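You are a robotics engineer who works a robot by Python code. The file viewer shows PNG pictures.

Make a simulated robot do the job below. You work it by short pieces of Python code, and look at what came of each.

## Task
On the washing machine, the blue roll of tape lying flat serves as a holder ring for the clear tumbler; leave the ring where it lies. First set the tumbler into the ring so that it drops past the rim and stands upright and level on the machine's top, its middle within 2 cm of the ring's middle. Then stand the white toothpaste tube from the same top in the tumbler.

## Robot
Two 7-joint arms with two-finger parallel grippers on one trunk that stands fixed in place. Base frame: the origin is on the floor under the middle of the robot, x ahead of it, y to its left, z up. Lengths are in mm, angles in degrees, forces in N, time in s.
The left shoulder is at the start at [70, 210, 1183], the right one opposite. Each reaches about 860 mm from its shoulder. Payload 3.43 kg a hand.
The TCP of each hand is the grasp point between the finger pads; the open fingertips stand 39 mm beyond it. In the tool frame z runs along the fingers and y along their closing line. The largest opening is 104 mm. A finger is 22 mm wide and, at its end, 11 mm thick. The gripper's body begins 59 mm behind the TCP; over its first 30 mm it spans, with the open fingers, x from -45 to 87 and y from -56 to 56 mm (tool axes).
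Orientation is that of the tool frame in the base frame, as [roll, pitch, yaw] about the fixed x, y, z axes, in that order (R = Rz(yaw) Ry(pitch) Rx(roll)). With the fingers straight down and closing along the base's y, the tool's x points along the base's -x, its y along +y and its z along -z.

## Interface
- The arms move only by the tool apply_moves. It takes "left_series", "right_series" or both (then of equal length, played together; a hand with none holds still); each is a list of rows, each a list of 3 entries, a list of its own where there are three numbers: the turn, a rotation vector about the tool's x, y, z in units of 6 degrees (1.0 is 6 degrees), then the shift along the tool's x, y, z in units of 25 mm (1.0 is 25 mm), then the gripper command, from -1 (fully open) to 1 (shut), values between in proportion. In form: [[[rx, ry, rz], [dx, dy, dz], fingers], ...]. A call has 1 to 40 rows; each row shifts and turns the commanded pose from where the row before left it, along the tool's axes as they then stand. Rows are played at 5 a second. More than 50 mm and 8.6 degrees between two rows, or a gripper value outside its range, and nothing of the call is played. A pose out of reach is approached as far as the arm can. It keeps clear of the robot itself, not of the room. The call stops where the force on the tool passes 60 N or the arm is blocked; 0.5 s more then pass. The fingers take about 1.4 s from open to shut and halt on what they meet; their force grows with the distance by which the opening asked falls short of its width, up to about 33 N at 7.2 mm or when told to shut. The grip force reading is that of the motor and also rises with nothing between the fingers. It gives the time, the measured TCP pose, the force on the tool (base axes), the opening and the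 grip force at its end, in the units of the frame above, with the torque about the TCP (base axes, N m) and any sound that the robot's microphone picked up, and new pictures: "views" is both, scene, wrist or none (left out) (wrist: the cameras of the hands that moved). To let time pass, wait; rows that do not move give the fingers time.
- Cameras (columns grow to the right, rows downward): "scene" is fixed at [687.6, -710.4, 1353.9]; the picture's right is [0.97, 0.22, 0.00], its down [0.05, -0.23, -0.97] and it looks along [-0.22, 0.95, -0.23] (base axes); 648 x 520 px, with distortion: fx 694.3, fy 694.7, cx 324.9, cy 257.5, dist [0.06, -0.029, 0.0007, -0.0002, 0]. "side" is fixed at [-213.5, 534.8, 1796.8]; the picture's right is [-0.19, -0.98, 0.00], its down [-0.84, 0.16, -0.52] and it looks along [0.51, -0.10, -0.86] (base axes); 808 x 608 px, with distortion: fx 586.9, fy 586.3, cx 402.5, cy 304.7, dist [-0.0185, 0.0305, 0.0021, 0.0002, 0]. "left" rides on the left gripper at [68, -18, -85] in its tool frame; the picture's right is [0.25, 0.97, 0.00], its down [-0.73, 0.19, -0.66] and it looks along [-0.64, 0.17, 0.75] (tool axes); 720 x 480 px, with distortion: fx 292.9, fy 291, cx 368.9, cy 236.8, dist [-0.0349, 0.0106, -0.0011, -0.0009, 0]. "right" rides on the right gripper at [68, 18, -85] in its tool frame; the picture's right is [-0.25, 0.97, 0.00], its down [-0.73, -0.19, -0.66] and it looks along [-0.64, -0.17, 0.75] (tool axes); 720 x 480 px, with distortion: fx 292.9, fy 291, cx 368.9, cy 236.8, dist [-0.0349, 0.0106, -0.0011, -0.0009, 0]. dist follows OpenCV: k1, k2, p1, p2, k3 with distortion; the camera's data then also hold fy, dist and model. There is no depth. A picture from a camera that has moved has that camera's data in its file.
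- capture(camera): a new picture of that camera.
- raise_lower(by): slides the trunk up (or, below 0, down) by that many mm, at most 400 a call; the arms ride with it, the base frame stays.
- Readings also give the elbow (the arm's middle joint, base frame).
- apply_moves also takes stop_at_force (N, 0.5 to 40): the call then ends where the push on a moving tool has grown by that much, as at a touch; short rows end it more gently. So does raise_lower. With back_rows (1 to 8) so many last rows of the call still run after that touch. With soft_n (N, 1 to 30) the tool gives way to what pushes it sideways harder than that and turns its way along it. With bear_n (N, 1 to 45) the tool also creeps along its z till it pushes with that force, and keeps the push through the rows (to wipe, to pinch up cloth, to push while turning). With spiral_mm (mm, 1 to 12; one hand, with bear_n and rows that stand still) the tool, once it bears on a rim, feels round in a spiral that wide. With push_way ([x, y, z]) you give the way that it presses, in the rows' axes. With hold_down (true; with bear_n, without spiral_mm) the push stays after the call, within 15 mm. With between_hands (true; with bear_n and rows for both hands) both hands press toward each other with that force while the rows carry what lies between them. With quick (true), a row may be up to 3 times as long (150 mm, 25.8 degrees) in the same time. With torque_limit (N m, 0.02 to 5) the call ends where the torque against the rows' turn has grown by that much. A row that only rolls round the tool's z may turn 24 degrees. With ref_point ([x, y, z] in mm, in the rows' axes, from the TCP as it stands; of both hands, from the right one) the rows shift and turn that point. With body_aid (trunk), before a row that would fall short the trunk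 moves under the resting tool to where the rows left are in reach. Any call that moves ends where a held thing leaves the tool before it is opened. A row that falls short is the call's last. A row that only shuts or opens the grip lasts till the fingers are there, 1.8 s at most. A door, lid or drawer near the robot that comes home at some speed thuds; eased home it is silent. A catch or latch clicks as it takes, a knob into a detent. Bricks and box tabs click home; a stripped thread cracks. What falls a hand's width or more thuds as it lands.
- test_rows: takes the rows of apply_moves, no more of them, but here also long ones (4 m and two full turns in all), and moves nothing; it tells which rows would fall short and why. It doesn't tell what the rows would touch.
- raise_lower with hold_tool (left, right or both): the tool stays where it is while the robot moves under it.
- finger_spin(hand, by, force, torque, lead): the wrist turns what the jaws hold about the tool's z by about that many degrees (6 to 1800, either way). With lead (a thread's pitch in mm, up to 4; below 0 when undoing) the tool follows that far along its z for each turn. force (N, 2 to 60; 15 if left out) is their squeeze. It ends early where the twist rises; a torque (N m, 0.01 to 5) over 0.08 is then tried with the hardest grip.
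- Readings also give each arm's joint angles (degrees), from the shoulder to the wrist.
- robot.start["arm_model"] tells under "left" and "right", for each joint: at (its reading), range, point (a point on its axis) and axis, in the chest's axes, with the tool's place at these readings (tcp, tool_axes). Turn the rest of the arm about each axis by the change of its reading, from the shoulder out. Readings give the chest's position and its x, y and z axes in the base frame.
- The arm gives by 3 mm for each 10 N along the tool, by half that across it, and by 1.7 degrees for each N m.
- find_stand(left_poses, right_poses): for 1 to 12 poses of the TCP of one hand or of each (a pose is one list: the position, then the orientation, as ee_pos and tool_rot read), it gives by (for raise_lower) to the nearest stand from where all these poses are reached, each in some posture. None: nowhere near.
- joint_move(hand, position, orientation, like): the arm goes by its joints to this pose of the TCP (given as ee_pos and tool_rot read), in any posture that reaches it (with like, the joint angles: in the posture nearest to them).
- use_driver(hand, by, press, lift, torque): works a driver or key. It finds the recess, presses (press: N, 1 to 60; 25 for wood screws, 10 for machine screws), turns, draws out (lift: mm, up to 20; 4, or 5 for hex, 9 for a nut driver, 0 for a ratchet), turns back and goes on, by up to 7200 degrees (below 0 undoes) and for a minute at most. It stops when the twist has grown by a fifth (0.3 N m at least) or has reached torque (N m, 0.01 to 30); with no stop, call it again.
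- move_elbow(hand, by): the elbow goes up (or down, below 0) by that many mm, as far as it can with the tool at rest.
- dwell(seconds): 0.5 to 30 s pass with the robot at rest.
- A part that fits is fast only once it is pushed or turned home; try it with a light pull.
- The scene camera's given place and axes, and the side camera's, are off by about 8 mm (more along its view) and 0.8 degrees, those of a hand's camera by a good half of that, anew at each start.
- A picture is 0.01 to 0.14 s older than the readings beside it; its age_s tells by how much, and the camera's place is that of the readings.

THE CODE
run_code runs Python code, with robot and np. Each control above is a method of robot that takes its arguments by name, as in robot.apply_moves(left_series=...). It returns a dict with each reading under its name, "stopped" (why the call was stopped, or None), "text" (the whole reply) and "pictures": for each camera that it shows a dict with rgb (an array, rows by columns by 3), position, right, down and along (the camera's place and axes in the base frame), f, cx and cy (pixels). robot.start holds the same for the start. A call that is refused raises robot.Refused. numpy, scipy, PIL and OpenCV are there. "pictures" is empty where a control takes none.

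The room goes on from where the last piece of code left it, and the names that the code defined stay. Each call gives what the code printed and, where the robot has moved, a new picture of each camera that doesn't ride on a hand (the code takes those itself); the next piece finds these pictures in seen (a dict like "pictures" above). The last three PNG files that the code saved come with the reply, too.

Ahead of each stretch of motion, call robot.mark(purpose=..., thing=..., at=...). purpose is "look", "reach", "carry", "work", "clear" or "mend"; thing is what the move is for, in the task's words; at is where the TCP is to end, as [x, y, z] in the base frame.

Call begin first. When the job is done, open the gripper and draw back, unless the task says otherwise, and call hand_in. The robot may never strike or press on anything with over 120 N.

Request:
begin()

```text
The code runs in /workdir/runs/start0.
clock: 0.0
left_ee_pos: [337.9, 384.2, 1132.4]
left_tool_rot: [-179.9, -0.1, -180.0]
left_ft_force: [0.8, 0.6, 0.8]
left_moment: [0.0, -0.02, 0.03]
left_gripper_width: 103.8
left_gripper_force: 0.0
left_joint angles: [-1.3, 134.4, 13.6, 125.8, -67.4, 40.7, 140.3]
left_elbow: [105.8, 459.1, 1437.8]
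right_ee_pos: [444.3, 43.2, 1232.3]
right_tool_rot: [179.9, -0.1, -180.0]
right_ft_force: [-0.6, 0.4, -0.4]
right_moment: [-0.02, -0.02, 0.02]
right_gripper_width: 103.9
right_gripper_force: 0.1
right_joint angles: [144.0, -5.5, -109.1, 75.5, -83.7, 57.7, 164.7]
right_elbow: [282.9, -147.4, 1461.8]
trunk travel left (down, up): [-678.0, 262.0]
chest position: [3.3, 1.9, 1182.2]
chest axes: [[1.0, 0.0, -0.0028], [0.0, 1.0, -0.002], [0.0028, 0.002, 1.0]]
at 0 s; pictures: scene, side
```

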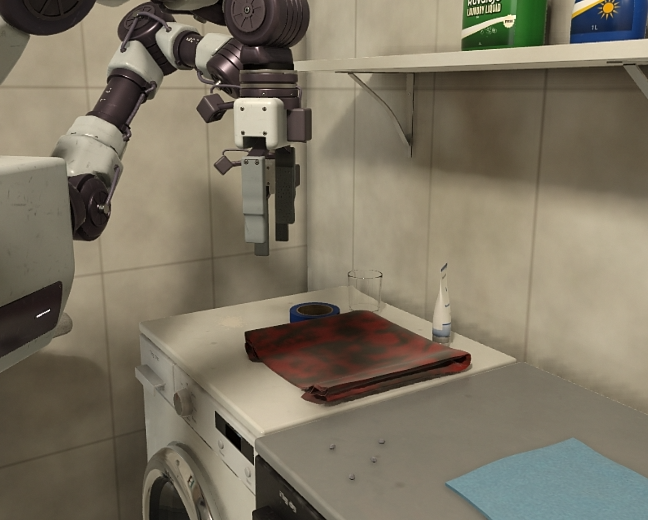

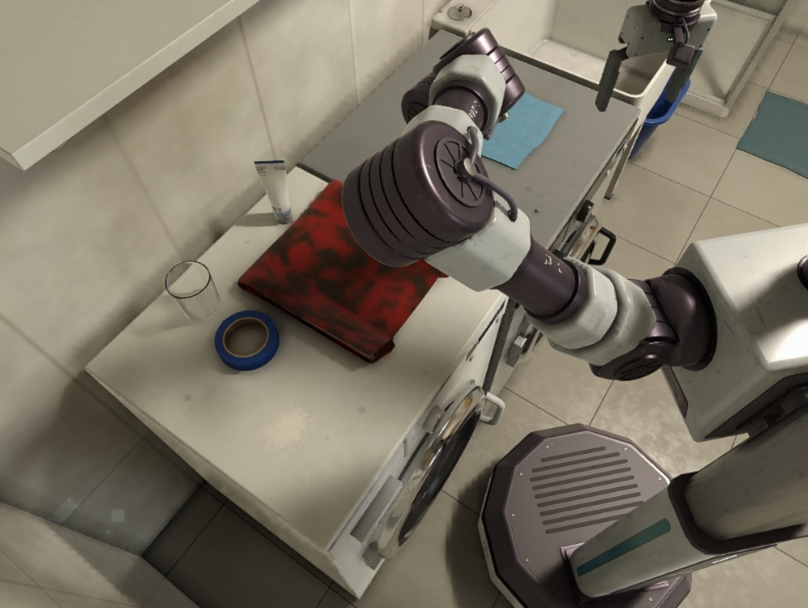

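```python
from PIL import Image
import cv2, json
print(robot.start.keys())
print({k:(v if k!='pictures' else None) for k,v in robot.start.items()})
P={}
for c in ['scene','side','left','right']:
    r=robot.capture(camera=c)
    P[c]=r['pictures'][c]
    print(c,{k:v for k,v in P[c].items() if k!='rgb'})
    Image.fromarray(P[c]['rgb']).save(c+'0.png')
def crop(p,box,s,name):
    im=Image.fromarray(p['rgb']).crop(box); im=im.resize((im.width*s,im.height*s),Image.BICUBIC); im.save(name)
crop(P['scene'],(270,240,480,370),5,'c1.png')
crop(P['side'],(140,140,330,390),5,'c2.png')
Image.fromarray(np.vstack([P['left']['rgb'],P['right']['rgb']])).save('c3.png')
```

```text
dict_keys(['stopped', 'text', 'clock', 'left_ee_pos', 'left_tool_rot', 'left_ft_force', 'left_moment', 'left_gripper_width', 'left_gripper_force', 'left_joint angles', 'left_elbow', 'right_ee_pos', 'right_tool_rot', 'right_ft_force', 'right_moment', 'right_gripper_width', 'right_gripper_force', 'right_joint angles', 'right_elbow', 'trunk travel left (down, up)', 'chest position', 'chest axes', 'pictures', 'arm_model'])
{'stopped': None, 'text': 'clock: 0.0\nleft_ee_pos: [337.9, 384.2, 1132.4]\nleft_tool_rot: [-179.9, -0.1, -180.0]\nleft_ft_force: [0.8, 0.6, 0.8]\nleft_moment: [0.0, -0.02, 0.03]\nleft_gripper_width: 103.8\nleft_gripper_force: 0.0\nleft_joint angles: [-1.3, 134.4, 13.6, 125.8, -67.4, 40.7, 140.3]\nleft_elbow: [105.8, 459.1, 1437.8]\nright_ee_pos: [444.3, 43.2, 1232.3]\nright_tool_rot: [179.9, -0.1, -180.0]\nright_ft_force: [-0.6, 0.4, -0.4]\nright_moment: [-0.02, -0.02, 0.02]\nright_gripper_width: 103.9\nright_gripper_force: 0.1\nright_joint angles: [144.0, -5.5, -109.1, 75.5, -83.7, 57.7, 164.7]\nright_elbow: [282.9, -147.4, 1461.8]\ntrunk travel left (down, up): [-678.0, 262.0]\nchest position: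 [3.3, 1.9, 1182.2]\nchest axes: [[1.0, 0.0, -0.0028], [0.0, 1.0, -0.002], [0.0028, 0.002, 1.0]]', 'clock': 0.0, 'left_ee_pos': [337.9, 384.2, 1132.4], 'left_tool_rot': [-179.9, -0.1, -180.0], 'left_ft_force': [0.8, 0.6, 0.8], 'left_moment': [0.0, -0.02, 0.03], 'left_gripper_width': 103.8, 'left_gripper_force': 0.0, 'left_joint angles': [-1.3, 134.4, 13.6, 125.8, -67.4, 40.7, 140.3], 'left_elbow': [105.8, 459.1, 1437.8], 'right_ee_pos': [444.3, 43.2, 1232.3], 'right_tool_rot': [179.9, -0.1, -180.0], 'right_ft_force': [-0.6, 0.4, -0.4], 'right_moment': [-0.02, -0.02, 0.02], 'right_gripper_width': 103.9, 'right_gripper_force': 0.1, 'right_joint angles': [144.0, -5.5, -109.1, 75.5, -83.7, 57.7, 164.7], 'right_elbow': [282.9, -147.4, 1461.8], 'trunk travel left (down, up)': [-678.0, 262.0], 'chest position': [3.3, 1.9, 1182.2], 'chest axes': [[1.0, 0.0, -0.0028], [0.0, 1.0, -0.002], [0.0028, 0.002, 1.0]], 'pictures': None, 'arm_model': {'left': {'at': [-1.26, 134.45, 13.56, 125.76, -67.39, 40.69, 140.33], 'range': [[-66.0, 170.0], [-23.0, 147.0], [-147.0, 147.0], [2.0, 144.0], [-84.0, 84.0], [-115.0, 115.0], [-172.0, 172.0]], 'point': [[66.7, 136.5, 0.7], [66.7, 207.2, 0.8], [68.1, 283.1, 75.6], [101.0, 455.2, 254.5], [293.4, 347.1, 209.7], [331.7, 378.8, 152.6], [331.9, 379.0, 97.6]], 'axis': [[0.0, -1.0, -0.002], [0.9998, 0.0, -0.0192], [-0.0134, -0.7125, -0.7015], [0.2211, 0.6821, -0.697], [-0.5807, -0.4821, -0.656], [-0.6383, 0.7698, -0.0007], [-0.0046, -0.003, 1.0]], 'slides': [False, False, False, False, False, False, False], 'tcp': [332.6, 379.4, -46.9], 'tool_axes': [[-1.0, 0.0001, -0.0046], [0.0001, 1.0, 0.003], [0.0046, 0.003, -1.0]]}, 'right': {'at': [144.0, -5.48, -109.14, 75.5, -83.71, 57.69, 164.67], 'range': [[-66.0, 170.0], [-23.0, 147.0], [-147.0, 147.0], [2.0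, 144.0], [-84.0, 84.0], [-115.0, 115.0], [-172.0, 172.0]], 'point': [[66.7, -141.2, 0.2], [66.7, -211.9, 0.0], [128.8, -201.9, 86.0], [280.1, -150.0, 278.7], [374.2, 54.1, 292.6], [436.1, 37.4, 252.4], [436.4, 37.6, 197.4]], 'axis': [[0.0, -1.0, -0.002], [0.8107, 0.0012, -0.5855], [0.5828, 0.0939, 0.8072], [-0.7842, 0.3253, 0.5284], [0.5109, -0.1447, 0.8474], [0.2641, 0.9645, 0.0054], [0.0054, 0.0041, -1.0]], 'slides': [False, False, False, False, False, False, False], 'tcp': [437.2, 38.2, 52.9], 'tool_axes': [[-1.0, -0.0002, -0.0054], [-0.0003, 1.0, 0.0041], [0.0054, 0.0041, -1.0]]}}}
scene {'position': array([ 687.6, -710.4, 1353.9]), 'right': array([0.9747, 0.2236, 0.    ]), 'down': array([ 0.0521, -0.2272, -0.9725]), 'along': array([-0.2174,  0.9478, -0.2331]), 'f': 694.3, 'cx': 324.9, 'cy': 257.5, 'fy': 694.7, 'dist': array([ 0.06  , -0.029 ,  0.0007, -0.0002,  0.    ]), 'model': 'radial', 'age_s': 0.102}
side {'position': array([-213.5,  534.8, 1796.8]), 'right': array([-0.1871, -0.9823,  0.    ]), 'down': array([-0.8412,  0.1602, -0.5164]), 'along': array([ 0.5073, -0.0966, -0.8563]), 'f': 586.9, 'cx': 402.5, 'cy': 304.7, 'fy': 586.3, 'dist': array([-0.0185,  0.0305,  0.0021,  0.0002,  0.    ]), 'model': 'radial', 'age_s': 0.108}
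left {'position': array([ 271.2,  364.6, 1216.6]), 'right': array([-2.519e-01,  9.677e-01, -6.000e-04]), 'down': array([0.7296, 0.1903, 0.6568]), 'along': array([ 0.6357,  0.165 , -0.7541]), 'f': 292.9, 'cx': 368.9, 'cy': 236.8, 'fy': 291.0, 'dist': array([-0.0349,  0.0106, -0.0011, -0.0009,  0.    ]), 'model': 'radial', 'age_s': 0.124}
right {'position': array([ 375.4,   61.5, 1317.4]), 'right': array([ 2.528e-01,  9.675e-01, -9.000e-04]), 'down': array([ 0.7298, -0.1901,  0.6566]), 'along': array([ 0.6351, -0.1667, -0.7542]), 'f': 292.9, 'cx': 368.9, 'cy': 236.8, 'fy': 291.0, 'dist': array([-0.0349,  0.0106, -0.0011, -0.0009,  0.    ]), 'model': 'radial', 'age_s': 0.109}
at 0 s; pictures: c1.png, c2.png, c3.png
```

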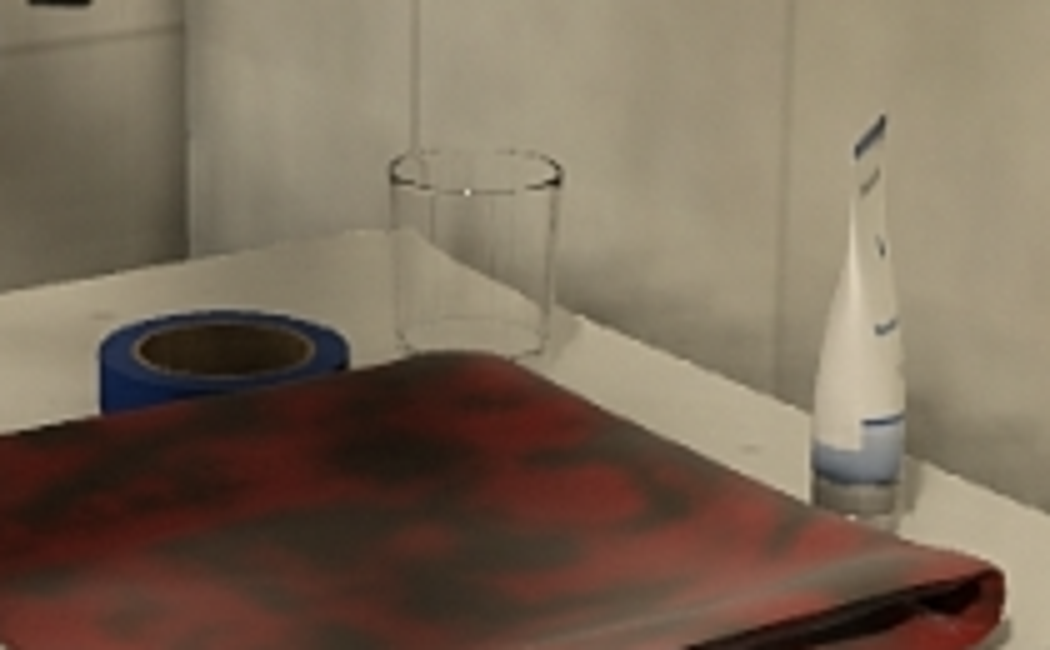

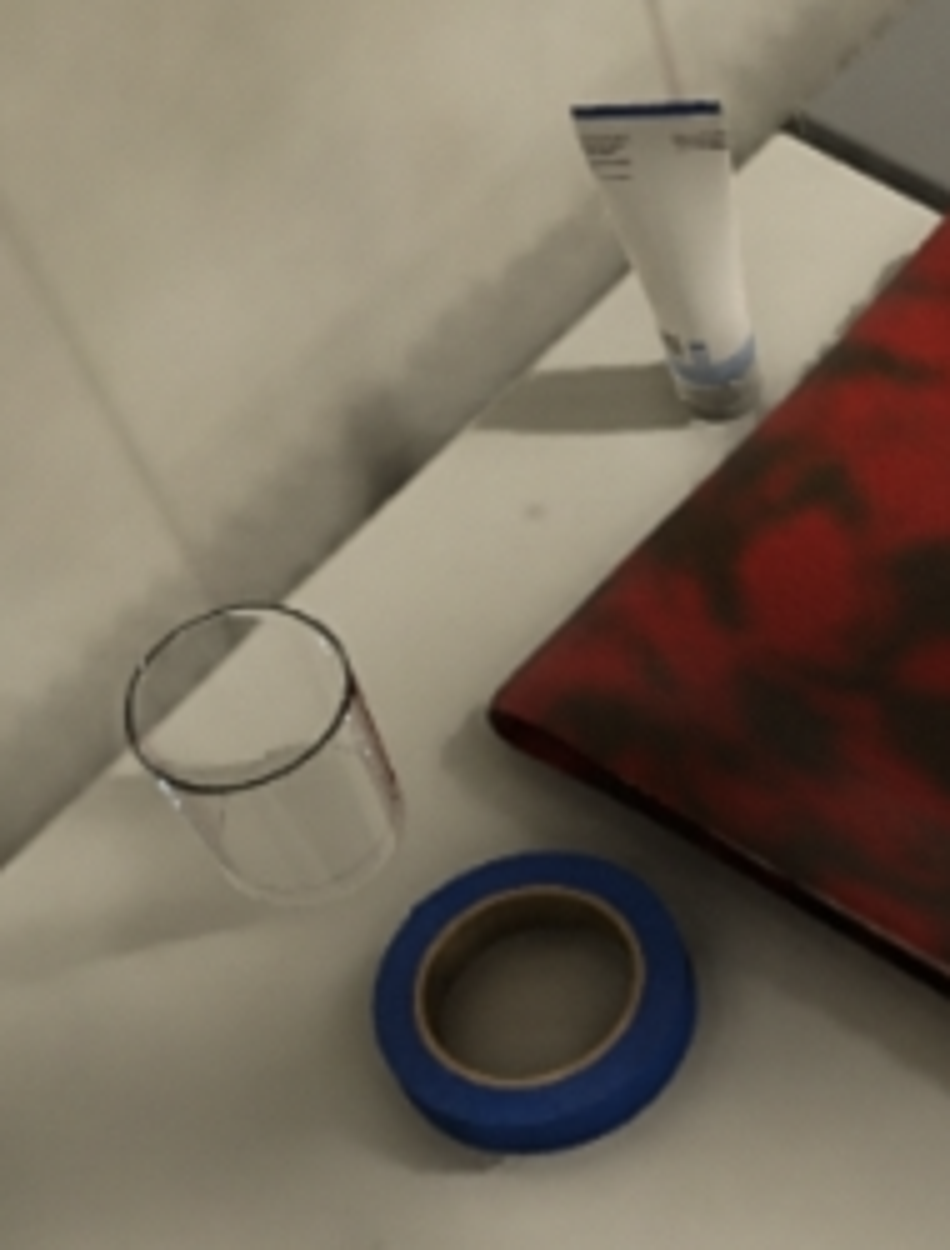

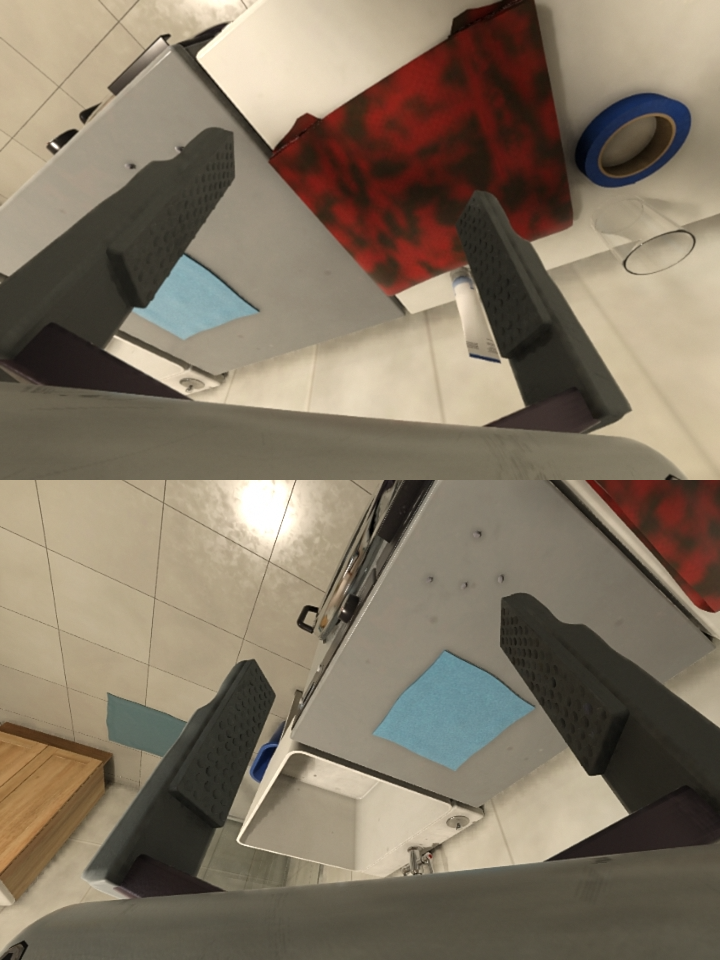

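```python
from scipy.spatial.transform import Rotation as Rot
from scipy.optimize import least_squares
def Kof(p): return np.array([[p['f'],0,p['cx']],[0,p['fy'],p['cy']],[0,0,1.]])
def Rof(p):
    R=np.array([p['right'],p['down'],p['along']],float)
    u,s,vt=np.linalg.svd(R); return u@vt
def ray(p,uv):
    n=cv2.undistortPoints(np.array(uv,float).reshape(-1,1,2),Kof(p),np.array(p['dist'],float)).reshape(-1,2)
    d=np.c_[n,np.ones(len(n))]@Rof(p); d/=np.linalg.norm(d,axis=1)[:,None]
    return d if len(d)>1 else d[0]
def proj(p,X):
    X=np.array(X,float).reshape(-1,3); Y=(X-p['position'])@Rof(p).T
    return cv2.projectPoints(Y,np.zeros(3),np.zeros(3),Kof(p),np.array(p['dist'],float))[0].reshape(-1,2)
def onz(p,uv,z):
    d=ray(p,uv); o=np.array(p['position'])
    if d.ndim==1: return o+d*(z-o[2])/d[2]
    return o+d*((z-o[2])/d[:,2])[:,None]
def tri(obs):
    A=np.zeros((3,3));b=np.zeros(3)
    for p,uv in obs:
        d=ray(p,uv);M=np.eye(3)-np.outer(d,d);A+=M;b+=M@p['position']
    X=np.linalg.solve(A,b)
    return X.round(1),[(proj(p,X)[0]-uv).round(1) for p,uv in obs]
sc=lambda x,y:(270+x/5-.5,240+y/5-.5)
sd=lambda x,y:(140+x/5-.5,140+y/5-.5)
print('rim',tri([(P['scene'],sc(476,170)),(P['side'],sd(240,697)),(P['left'],(659,252))]))
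print('ring',tri([(P['scene'],sc(224,349)),(P['side'],sd(529,986)),(P['left'],(637,145))]))
print('tubetop a',tri([(P['scene'],sc(885,113)),(P['side'],sd(571,106)),(P['left'],(501,363))]))
print('tubetop b',tri([(P['scene'],sc(855,150)),(P['side'],sd(720,101)),(P['left'],(469,357))]))
print('tubebot',tri([(P['scene'],sc(856,525)),(P['side'],sd(722,395))]))
print('corner',tri([(P['scene'],(516,359)),(P['side'],(296,166)),(P['left'],(411,314))]))
print('corner2',tri([(P['scene'],(351,286)),(P['side'],(86,368))]))
print('corner3',tri([(P['scene'],(140,323)),(P['side'],(330,551))]))
crop(P['left'],(560,80,720,290),6,'c3.png')
crop(P['left'],(420,240,560,380),6,'c2.png')
```

```text
rim (array([427.3, 802.6, 943.7]), [array([-2.8,  2.2]), array([-2.7, -5.6]), array([ 0.2, -2. ])])
ring (array([328.1, 721.2, 876.7]), [array([-3. ,  2.2]), array([-2.4, -4.2]), array([ 0.6, -0.4])])
tubetop a (array([ 618.9,  656.5, 1017.4]), [array([-2.1,  2. ]), array([-0.6, -6.7]), array([ 2.1, -4.3])])
tubetop b (array([ 611.4,  601.6, 1016.8]), [array([-1.8,  1.4]), array([-0.2, -6.7]), array([ 2.4, -5.3])])
tubebot (array([612. , 633.6, 848.6]), [array([-3.7,  3.1]), array([-2.1, -4.3])])
corner (array([759.9, 589.7, 850.9]), [array([-2.1,  2. ]), array([ 0.1, -6. ]), array([ 2.3, -3.2])])
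corner2 (array([ 347.1, 1017.6,  843.8]), [array([-5.4,  4. ]), array([-5.2, -8.6])])
corner3 (array([-48. , 621.9, 851.6]), [array([-5. ,  1.4]), array([-4.7, -5.9])])
at 0 s; pictures: c3.png, c2.png
```

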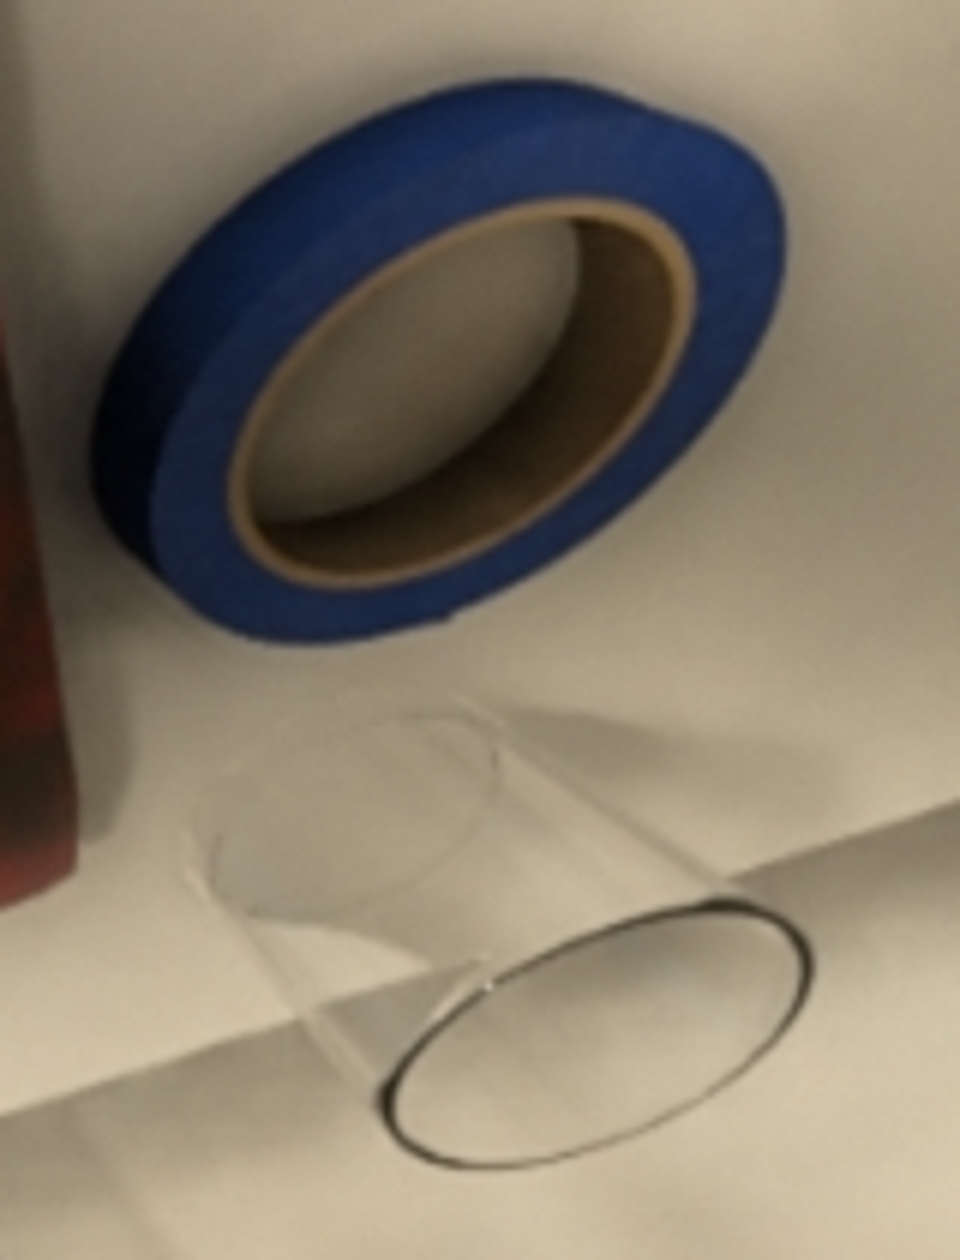

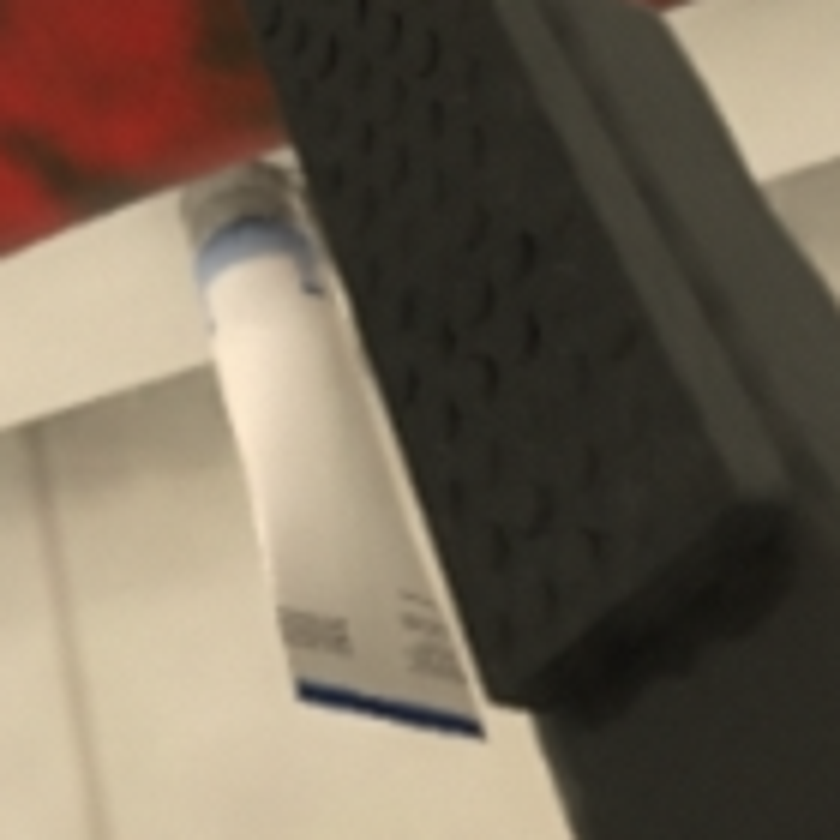

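```python
print('shelf',tri([(P['scene'],(296,70)),(P['side'],(22,170))]))
def fitc(X):
    A=np.c_[2*X[:,:2],np.ones(len(X))];s=np.linalg.lstsq(A,(X[:,:2]**2).sum(1),rcond=None)[0]
    r=np.sqrt(s[2]+s[0]**2+s[1]**2);return s[:2].round(1),round(2*r,1),(np.linalg.norm(X[:,:2]-s[:2],axis=1)-r).round(1)
lf=lambda x,y:(560+x/6-.5,80+y/6-.5)
rimL=[lf(*q) for q in [(386,1108),(420,1045),(490,987),(600,933),(720,905),(790,925),(808,965),(770,1040),(680,1107),(580,1152),(490,1166),(415,1150)]]
ringL=[lf(*q) for q in [(247,490),(275,400),(350,305),(450,243),(570,216),(650,240),(675,300),(645,385),(570,470),(460,545),(350,574),(275,550)]]
print('rim L',fitc(onz(P['left'],rimL,944)))
print('ring in L',fitc(onz(P['left'],ringL,877)))
rimS=[sd(*q) for q in [(128,715),(145,662),(195,617),(255,604),(320,628),(351,685),(330,742),(275,780),(215,790),(155,770)]]
ringS=[sd(*q) for q in [(422,1000),(440,945),(490,903),(550,892),(610,912),(637,965),(620,1025),(570,1068),(510,1081),(450,1060)]]
print('rim S',fitc(onz(P['side'],rimS,944)))
print('ring in S',fitc(onz(P['side'],ringS,877)))
for z in (1370,1390):
  print([onz(P['side'],q,z).round() for q in [(22,170),(262,0)]])
def Rtool(az,tilt,camtop):
    a=np.radians(az);t=np.radians(tilt)
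    h=np.array([np.cos(a),np.sin(a),0]);z=h*np.sin(t)+np.array([0,0,-np.cos(t)])
    x=-h*np.cos(t)+np.array([0,0,-np.sin(t)])
    if camtop:x=-x
    return np.c_[x,np.cross(z,x),z]
def rpy(R): return Rot.from_matrix(R).as_euler('xyz',degrees=True)
def Rr(e): return Rot.from_euler('xyz',e,degrees=True).as_matrix()
M=robot.start['arm_model']['left']
def fk(q,st=None):
    st=st or robot.start
    T=np.eye(4);pts=[]
    for i in range(7):
        a=np.array(M['axis'][i]);a/=np.linalg.norm(a);p=np.array(M['point'][i])
        pts.append(T[:3,:3]@p+T[:3,3])
        R=Rot.from_rotvec(a*np.radians(q[i]-M['at'][i])).as_matrix()
        A=np.eye(4);A[:3,:3]=R;A[:3,3]=p-R@p;T=T@A
    C=np.array(st['chest axes']).T;c=np.array(st['chest position'])
    return C@(T[:3,:3]@M['tcp']+T[:3,3])+c, C@T[:3,:3]@np.array(M['tool_axes']).T, np.array(pts)@C.T+c
lo,hi=np.array(M['range']).T
def ik(p,R,q0):
    def f(q):
        a,b,_=fk(q);return np.r_[a-p,200*Rot.from_matrix(b.T@R).as_rotvec(),0.003*(q-q0)]
    s=least_squares(f,np.clip(q0,lo+1.1,hi-1.1),bounds=(lo+1,hi-1));return s.x,np.linalg.norm(s.fun[:6])
q0=np.array(robot.start['left_joint angles'])
print(fk(q0)[0])
for top in (0,1):
  for tilt in (25,35,45,60):
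    for nm,p,az in [('tumb',(427,803,915),59),('ring',(328,721,915),59),('tube',(615,630,985),82),('tube in',(328,721,1100),82)]:
        q,e=ik(np.array(p),Rtool(az,tilt,top),q0-np.array([0,0,0,0,0,0,150*top]))
        print(top,tilt,nm,q.round(),round(e,1),fk(q)[2][3].round())
```

```text
shelf (array([ 262.3,  823.8, 1387.8]), [array([-3.5,  4.6]), array([ -6.5, -12.7])])
rim L (array([433.4, 807.2]), np.float64(80.2), array([ 0.7, -0.1, -0.7, -0.6,  1.2,  0.3, -0.4, -0.4, -0.5,  0.8, -0. ,
       -0.4]))
ring in L (array([331.6, 719.9]), np.float64(76.9), array([-0.2, -0.8,  0.4,  0. , -0.3,  0.3,  0.6, -0.1, -1.1,  0. ,  0.8,
        0.2]))
rim S (array([414.6, 798. ]), np.float64(77.9), array([-0.7, -0.1,  1.5,  0.5, -1.9, -0.3,  1.1,  0.6, -0.2, -0.5]))
ring in S (array([319.3, 717. ]), np.float64(76.1), array([-0.2, -0.1,  0.2, -0.3,  0.4, -0.1, -0.3, -0. ,  0.1,  0.2]))
[array([ 264.,  827., 1370.]), array([ 509.,  576., 1370.])]
[array([ 241.,  814., 1390.]), array([ 475.,  574., 1390.])]
[ 335.60665115  380.98024584 1133.2836749 ]
0 25 tumb [-62. 115.   7.  47. -32.  24. 150.] 0.0 [ 222.  528. 1230.]
0 25 ring [ -1. 110. -39.  91. -38.  -2. 152.] 0.0 [  95.  548. 1289.]
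0 25 tube [-65. 137.  34.  48. -62.  15. 171.] 44.0 [ 325.  441. 1274.]
0 25 tube in [ -2. 123. -17.  83. -69.  11. 168.] 0.0 [ 106.  511. 1369.]
0 35 tumb [ 37.  77. -22.  51. -59. -31. 102.] 0.0 [ 149.  552. 1125.]
0 35 ring [  0. 113. -46.  99. -28. -16. 155.] 0.0 [  91.  545. 1299.]
0 35 tube [-65. 136.  37.  52. -63.   3. 171.] 46.8 [ 322.  444. 1273.]
0 35 tube in [  5. 116. -11.  91. -79.  -8. 171.] 0.0 [  85.  530. 1337.]
0 45 tumb [ 12.  82. -14.  66. -45. -30. 113.] 0.0 [ 111.  560. 1134.]
0 45 ring [ -2. 113. -50. 104. -17. -30. 156.] 0.0 [  94.  545. 1300.]
0 45 tube [-65. 134.  39.  57. -63.  -8. 171.] 55.2 [ 316.  451. 1271.]
0 45 tube in [ 14. 111. -13.  96. -83. -23. 171.] 11.6 [  70.  543. 1306.]
0 60 tumb [-17.  88.  -9.  78. -17. -37. 122.] 0.0 [  95.  564. 1160.]
0 60 ring [-14. 112. -52. 108.   4. -51. 150.] 0.0 [ 115.  547. 1287.]
0 60 tube [-65. 131.  40.  67. -60. -26. 171.] 72.5 [ 303.  466. 1265.]
0 60 tube in [ 34. 105. -30. 106. -83. -45. 171.] 26.4 [  47.  555. 1263.]
1 25 tumb [-61. 117.   1.  49. -27.  25. -25.] 0.0 [ 225.  526. 1235.]
1 25 ring [ -5. 112. -38.  91. -35.  -1. -26.] 0.0 [ 104.  545. 1297.]
1 25 tube [-65. 146.   7.  49. -43.  31.  16.] 21.9 [ 351.  405. 1280.]
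1 25 tube in [ -3. 126. -20.  84. -64.  14. -10.] 0.0 [ 110.  502. 1381.]
1 35 tumb [-50. 112.  -0.  61. -27.   5. -27.] 0.0 [ 192.  538. 1245.]
1 35 ring [ -4. 114. -45.  99. -25. -15. -23.] 0.0 [ 100.  542. 1306.]
1 35 tube [-65. 146.  12.  54. -50.  16.  15.] 19.6 [ 353.  402. 1282.]
1 35 tube in [  0. 126. -22.  94. -63.   0.  -3.] 0.0 [  98.  502. 1384.]
1 45 tumb [ 14.  83. -17.  67. -44. -29. -66.] 0.0 [ 111.  560. 1137.]
1 45 ring [ -6. 115. -49. 104. -15. -30. -23.] 0.0 [ 104.  541. 1307.]
1 45 tube [-65. 146.  15.  60. -54.   2.  17.] 21.5 [ 353.  401. 1282.]
1 45 tube in [  0. 127. -23. 102. -63. -13.   4.] 0.0 [  98.  501. 1386.]
1 60 tumb [-16.  89. -10.  78. -17. -37. -57.] 0.0 [  95.  564. 1161.]
1 60 ring [-20. 114. -49. 108.   5. -51. -27.] 0.0 [ 130.  543. 1293.]
1 60 tube [-65. 146.  16.  68. -58. -15.  23.] 34.2 [ 353.  401. 1282.]
1 60 tube in [ -6. 127. -23. 110. -66. -33.  17.] 0.0 [ 119.  500. 1383.]
at 0 s; pictures: none, as the robot has not moved
```

```python
rng=np.random.default_rng(0)
for az in (82,72,62):
 for tilt in (30,45,60):
  for dz in (-100,0,100):
    sols=[]
    for k in range(6):
        qq=np.array([rng.uniform(-60,140),rng.uniform(30,140),rng.uniform(-120,120),50,rng.uniform(-70,70),0,0.])
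        q,e=ik(np.array((615,630,985-dz)),Rtool(az,tilt,1),qq);sols.append((round(e,1),-np.minimum(q-lo,hi-q).min(),q))
    sols.sort(key=lambda s:s[:2]);e,m,q=sols[0]
    print(az,tilt,dz,e,round(-m),q.round(),fk(q)[2][3].round())
```

```text
82 30 -100 0.0 19 [114.  19. 128.  41.  30.  52.  76.] [ 376.  349. 1301.]
82 30 0 0.0 22 [ 80.  41. -26.  24. -58. -79. -70.] [ 346.  433. 1160.]
82 30 100 0.0 34 [ 58.  38. -11.  37. -25. -81. -97.] [ 326.  424. 1059.]
82 45 -100 0.0 30 [100.   7.  88.  48.  54.  24. 105.] [ 412.  285. 1247.]
82 45 0 0.0 29 [ 98.   6. 112.  57.  26.  26.  89.] [ 419.  274. 1219.]
82 45 100 0.0 38 [ 57.  43. -33.  45. -36. -77. -71.] [ 312.  439. 1057.]
82 60 -100 0.0 17 [ 65.  48. -34.  66. -23. -98. -91.] [ 307.  462. 1100.]
82 60 0 0.0 26 [ 72.   3.  58.  54.  55.   2. 131.] [ 411.  251. 1088.]
82 60 100 0.0 38 [ 61.  45. -58.  48. -36. -77. -53.] [ 313.  442. 1066.]
72 30 -100 0.0 12 [119.  18. 135.  52.  16.  45.  54.] [ 368.  341. 1326.]
72 30 0 0.0 34 [100.  17. 108.  43.  50.  25.  89.] [ 398.  340. 1232.]
72 30 100 0.0 30 [ 91.  19. 117.  40.  40.  23.  88.] [ 398.  348. 1171.]
72 45 -100 0.0 14 [ 90.   9.  59.  50.  70.  -8. 110.] [ 417.  288. 1198.]
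72 45 0 0.0 14 [ 101.   47. -115.   50.  -70.  -27.  -17.] [ 332.  448. 1219.]
72 45 100 0.0 43 [ 53.  47. -31.  53. -41. -72. -72.] [ 289.  458. 1051.]
72 60 -100 0.0 21 [ 68.  50. -29.  66. -63. -90. -63.] [ 303.  471. 1116.]
72 60 0 0.0 18 [ 76.  53. -68.  61. -66. -70. -34.] [ 302.  476. 1136.]
72 60 100 0.0 22 [ 77.  -1. 103.  63.  13.   6. 100.] [ 415.  230. 1095.]
62 30 -100 0.0 16 [120.  18. 131.  55.  25.  38.  50.] [ 365.  342. 1333.]
62 30 0 0.0 18 [ 105.   44. -126.   39.  -66.    1.  -31.] [ 336.  440. 1236.]
62 30 100 0.0 25 [ 66.  47. -35.  35. -59. -55. -75.] [ 313.  456. 1101.]
62 45 -100 0.0 29 [115.   6. 116.  71.  26.  14.  57.] [ 394.  271. 1317.]
62 45 0 0.0 26 [92.  3. 94. 67. 42. -3. 82.] [ 423.  258. 1191.]
62 45 100 0.0 39 [ 51.  51. -32.  59. -45. -64. -73.] [ 268.  476. 1053.]
62 60 -100 0.0 29 [ 55.  52. -15.  77. -46. -86. -88.] [ 273.  482. 1076.]
62 60 0 0.0 25 [  98.   57. -112.   71.  -59.  -49.  -20.] [ 289.  490. 1202.]
62 60 100 0.0 48 [ 48.  56. -52.  69. -21. -67. -73.] [ 245.  491. 1052.]
at 0 s; pictures: none, as the robot has not moved
```

```python
def rows_to(p0,R0,poses,g):
    rows=[]
    for i,(p,R) in enumerate(poses):
        d=R0.T@(np.array(p,float)-p0); rv=Rot.from_matrix(R0.T@R).as_rotvec(degrees=True)
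        rows.append([(rv/6).tolist(),(d/25).tolist(),float(g[i] if hasattr(g,'__len__') else g)])
        p0=np.array(p,float);R0=R
    return rows
p0=np.array(robot.start['left_ee_pos']);R0=Rr(robot.start['left_tool_rot'])
for top in (1,0):
 for tilt,az2,t2 in ((35,82,45),(45,72,45),(45,62,45)):
    Ra=Rtool(59,tilt,top);Rb=Rtool(az2,t2,top)
    poses=[((380,720,1030),Ra),((430,805,915),Ra),((430,805,970),Ra),((330,720,970),Ra),((330,720,915),Ra),((300,650,1020),Ra),((590,560,1050),Rb),((615,630,985),Rb),((615,630,1100),Rb),((330,720,1100),Rb),((330,720,990),Rb)]
    r=robot.test_rows(left_series=rows_to(p0,R0,poses,-1))
    print(top,tilt,az2,t2,r['text'])
print(r)
```

```text
1 35 82 45 left hand would fall short: row 8, 9 (row 8: joint 1, 2 at its end (1 is at the shoulder); short by 51.0 mm and 0.0 degrees; another posture of the arm reaches the last pose; with body_aid the robot looks for a place from which the rows are in reach)
1 45 72 45 every row is in reach
1 45 62 45 every row is in reach
0 35 82 45 left hand would fall short: row 7, 8, 9, 10, 11 (row 7: joint 5, 7 at its end (1 is at the shoulder); short by 249.0 mm and 21.0 degrees; another posture of the arm reaches the last pose; with body_aid the robot looks for a place from which the rows are in reach)
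0 45 72 45 left hand would fall short: row 7, 8, 9, 10 (row 7: joint 5, 7 at its end (1 is at the shoulder); short by 257.0 mm and 11.0 degrees; another posture of the arm reaches the last pose; with body_aid the robot looks for a place from which the rows are in reach)
0 45 62 45 left hand would fall short: row 7, 8 (row 7: joint 5, 7 at its end (1 is at the shoulder); short by 229.0 mm and 2.0 degrees; another posture of the arm reaches the last pose; with body_aid the robot looks for a place from which the rows are in reach)
{'stopped': None, 'text': 'left hand would fall short: row 7, 8 (row 7: joint 5, 7 at its end (1 is at the shoulder); short by 229.0 mm and 2.0 degrees; another posture of the arm reaches the last pose; with body_aid the robot looks for a place from which the rows are in reach)', 'left hand would fall short': 'row 7, 8 (row 7: joint 5, 7 at its end (1 is at the shoulder); short by 229.0 mm and 2.0 degrees; another posture of the arm reaches the last pose; with body_aid the robot looks for a place from which the rows are in reach)', 'pictures': {}}
at 0 s; pictures: scene, side
```

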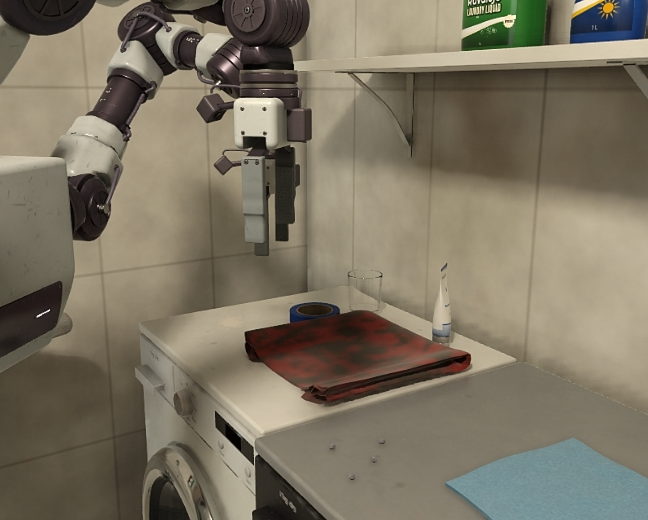

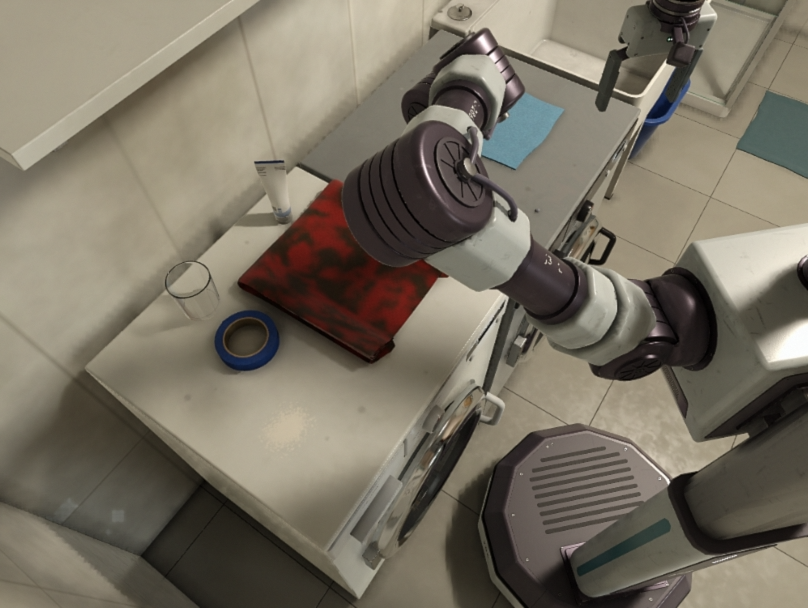

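```python
from scipy.spatial.transform import Slerp
ST=robot.start
def cur(): return np.array(ST['left_ee_pos'],float),Rr(ST['left_tool_rot'])
def ease(n):
    t=(np.arange(n)+.5)/n; v=np.minimum(1,np.minimum(t,1-t)/0.25); return np.cumsum(v)/v.sum()
def bez(pts,s):
    pts=[np.array(p,float) for p in pts]
    while len(pts)>1: pts=[a+(b-a)*s for a,b in zip(pts,pts[1:])]
    return pts[0]
def path(pts,R1,n):
    p,R=cur();sl=Slerp([0,1],Rot.from_matrix([R,R1]))
    return [(bez([p]+list(pts),s),sl(min(1,s)).as_matrix()) for s in ease(n)]
def play(poses,g,**k):
    global ST
    p,R=cur();r=robot.apply_moves(left_series=rows_to(p,R,poses,g),**k);ST=r
    print('stopped',r['stopped']);print('\n'.join(l for l in r['text'].split('\n') if not l.startswith('right') and not l.startswith('chest axes')));return r
def shot(name):
    p=robot.capture(camera='left')['pictures']['left'];p['tcp']=cur();H[name]=p
    Image.fromarray(p['rgb']).resize((1440,960),Image.BICUBIC).save(name+'.png');return p
H={'h0':P['left']};H['h0']['tcp']=cur()
Ra=Rtool(59,45,1);G=np.array([430,805,926.]);pre=G-110*Ra[:,2]
ps=path([pre-60*Ra[:,2],pre],Ra,22)
t=robot.test_rows(left_series=rows_to(*cur(),ps,-1));print(t['text'])
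if 'every row' in t['text']:
    robot.mark(purpose='reach',thing='clear tumbler',at=pre.tolist())
    play(ps,-1);print(pre,rpy(Ra));shot('h1')
```

```text
every row is in reach
stopped None
clock: 5.5
left_ee_pos: [391.0, 735.9, 1005.1]
left_tool_rot: [180.0, -45.3, 59.0]
left_ft_force: [0.4, -0.7, 0.4]
left_moment: [0.0, -0.02, -0.01]
left_gripper_width: 103.8
left_gripper_force: 0.1
left_joint angles: [-12.1, 124.3, -35.3, 98.5, -24.7, -17.1, -15.5]
left_elbow: [133.5, 512.7, 1360.4]
left joints allow a turn about the tool's z of: [180.0, -210.0]
trunk travel left (down, up): [-678.0, 262.0]
chest position: [2.5, 2.3, 1183.0]
[ 389.93943931  738.3280308  1003.78174593] [180. -45.  59.]
at 6 s; pictures: scene, side, h1.png
```

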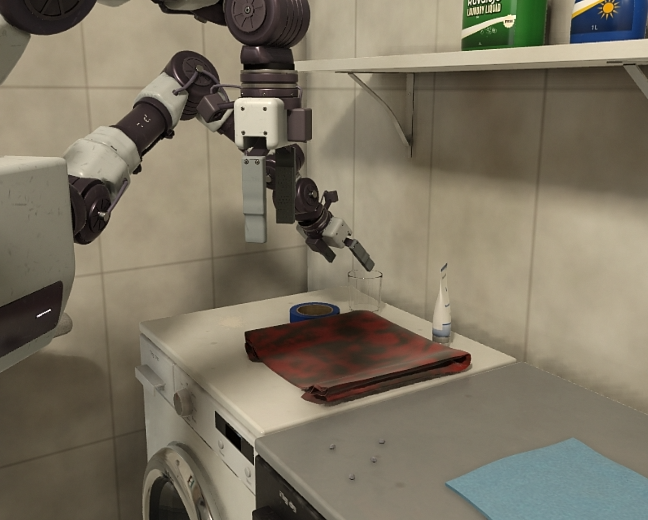

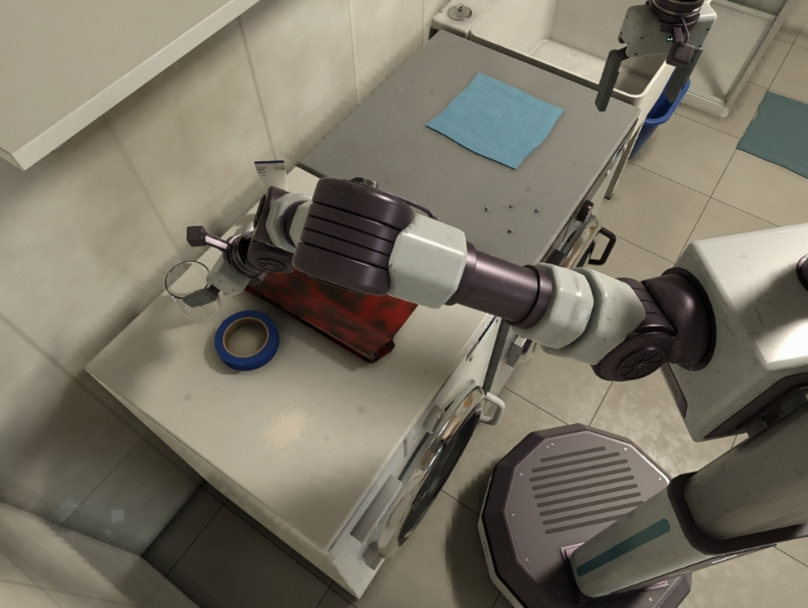

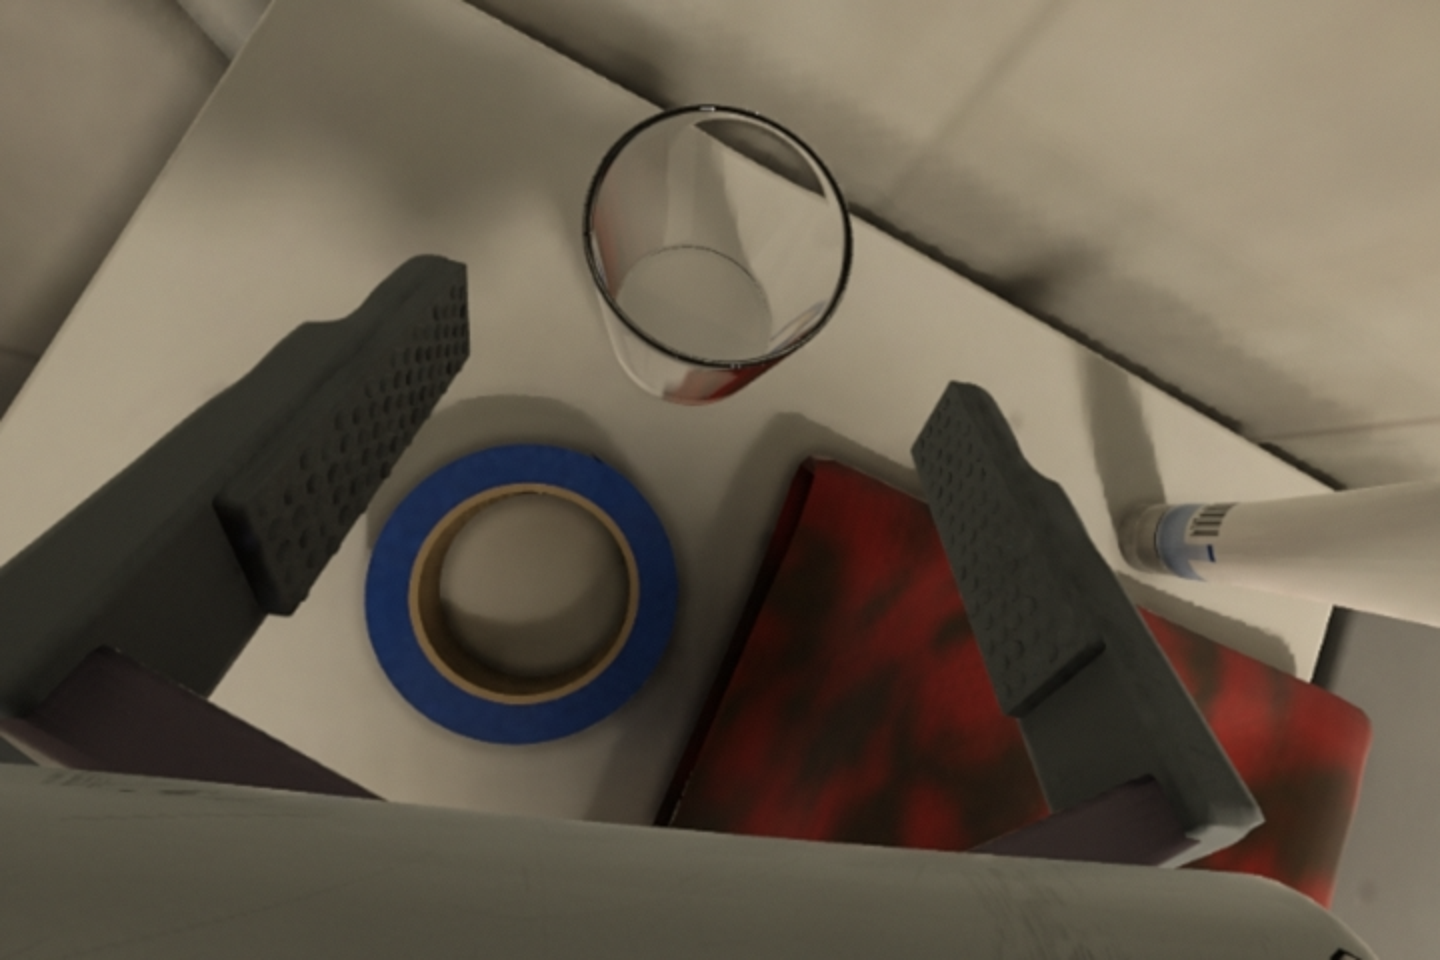

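```python
from scipy.ndimage import map_coordinates, gaussian_filter1d
d2=lambda x,y:(x/2-.5,y/2-.5)
rim1=[d2(*q) for q in [(588,233),(607,163),(650,122),(708,107),(775,125),(827,175),(848,240),(830,308),(785,350),(735,364),(665,349),(610,300)]]
ring1=[d2(*q) for q in [(418,590),(432,543),(470,507),(530,491),(590,508),(622,545),(630,590),(615,645),(575,683),(520,696),(465,680),(428,635)]]
for z in (938,944,950): print(z,fitc(onz(H['h1'],rim1,z))[:2],fitc(onz(H['h0'],rimL,z))[:2])
for z in (872,878,884): print(z,fitc(onz(H['h1'],ring1,z))[:2],fitc(onz(H['h0'],ringL,z))[:2])
def circ(c,r,n=72):
    a=np.linspace(0,2*np.pi,n,endpoint=False);return np.c_[c[0]+r*np.cos(a),c[1]+r*np.sin(a),np.full(n,c[2])]
def edges(p,c,r,mode,w=3,n=72):
    im=p['rgb'].astype(float)
    ch={'dark':im.mean(2),'toblue':im[...,2]-im[...,0],'fromblue':im[...,0]-im[...,2]}[mode]
    rs=np.arange(r-w,r+w,.1);UV=np.array([proj(p,circ(c,x,n)) for x in rs])
    V=map_coordinates(ch,[UV[...,1],UV[...,0]],order=3)
    S=-gaussian_filter1d(V,4,axis=0) if mode=='dark' else gaussian_filter1d(V,5,axis=0,order=1)
    return UV[S.argmax(0),np.arange(n)]
OB=[]
for nm,a,b in (('h0',rimL,ringL),('h1',rim1,ring1)):
    p=H[nm]
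    c,d,_=fitc(onz(p,a,944));e=edges(p,[*c,944],d/2,'dark');OB.append((nm,'rim',e));f=fitc(onz(p,e,944));print(nm,'rim',f[:2],f[2].std())
    c,d,_=fitc(onz(p,b,878));e=edges(p,[*c,878],d/2+3,'toblue');OB.append((nm,'core',e));f=fitc(onz(p,e,878));print(nm,'core',f[:2],f[2].std())
crop(H['h1'],(90,110,260,330),5,'c1.png');crop(H['h1'],(430,170,600,390),5,'c2.png');crop(H['h1'],(270,40,450,220),5,'c3.png')
```

```text
938 (array([423.4, 805.8]), np.float64(82.8)) (array([436.9, 816.9]), np.float64(81.9))
944 (array([421.5, 803.4]), np.float64(80.0)) (array([433.4, 807.2]), np.float64(80.2))
950 (array([419.6, 801. ]), np.float64(77.1)) (array([429.8, 797.4]), np.float64(78.4))
872 (array([318.8, 717.5]), np.float64(80.5)) (array([332.5, 725.2]), np.float64(78.1))
878 (array([320. , 717.9]), np.float64(78.5)) (array([331.4, 718.9]), np.float64(76.7))
884 (array([321.2, 718.3]), np.float64(76.5)) (array([330.4, 712.6]), np.float64(75.3))
h0 rim (array([433.7, 807.6]), np.float64(80.0)) 0.5469330877439541
h0 core (array([331.8, 719.6]), np.float64(84.4)) 0.13540064007726602
h1 rim (array([421.4, 803. ]), np.float64(80.6)) 0.4841627621440063
h1 core (array([319.7, 717.8]), np.float64(84.6)) 0.06332785063987777
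at 6 s; pictures: c1.png, c2.png, c3.png
```

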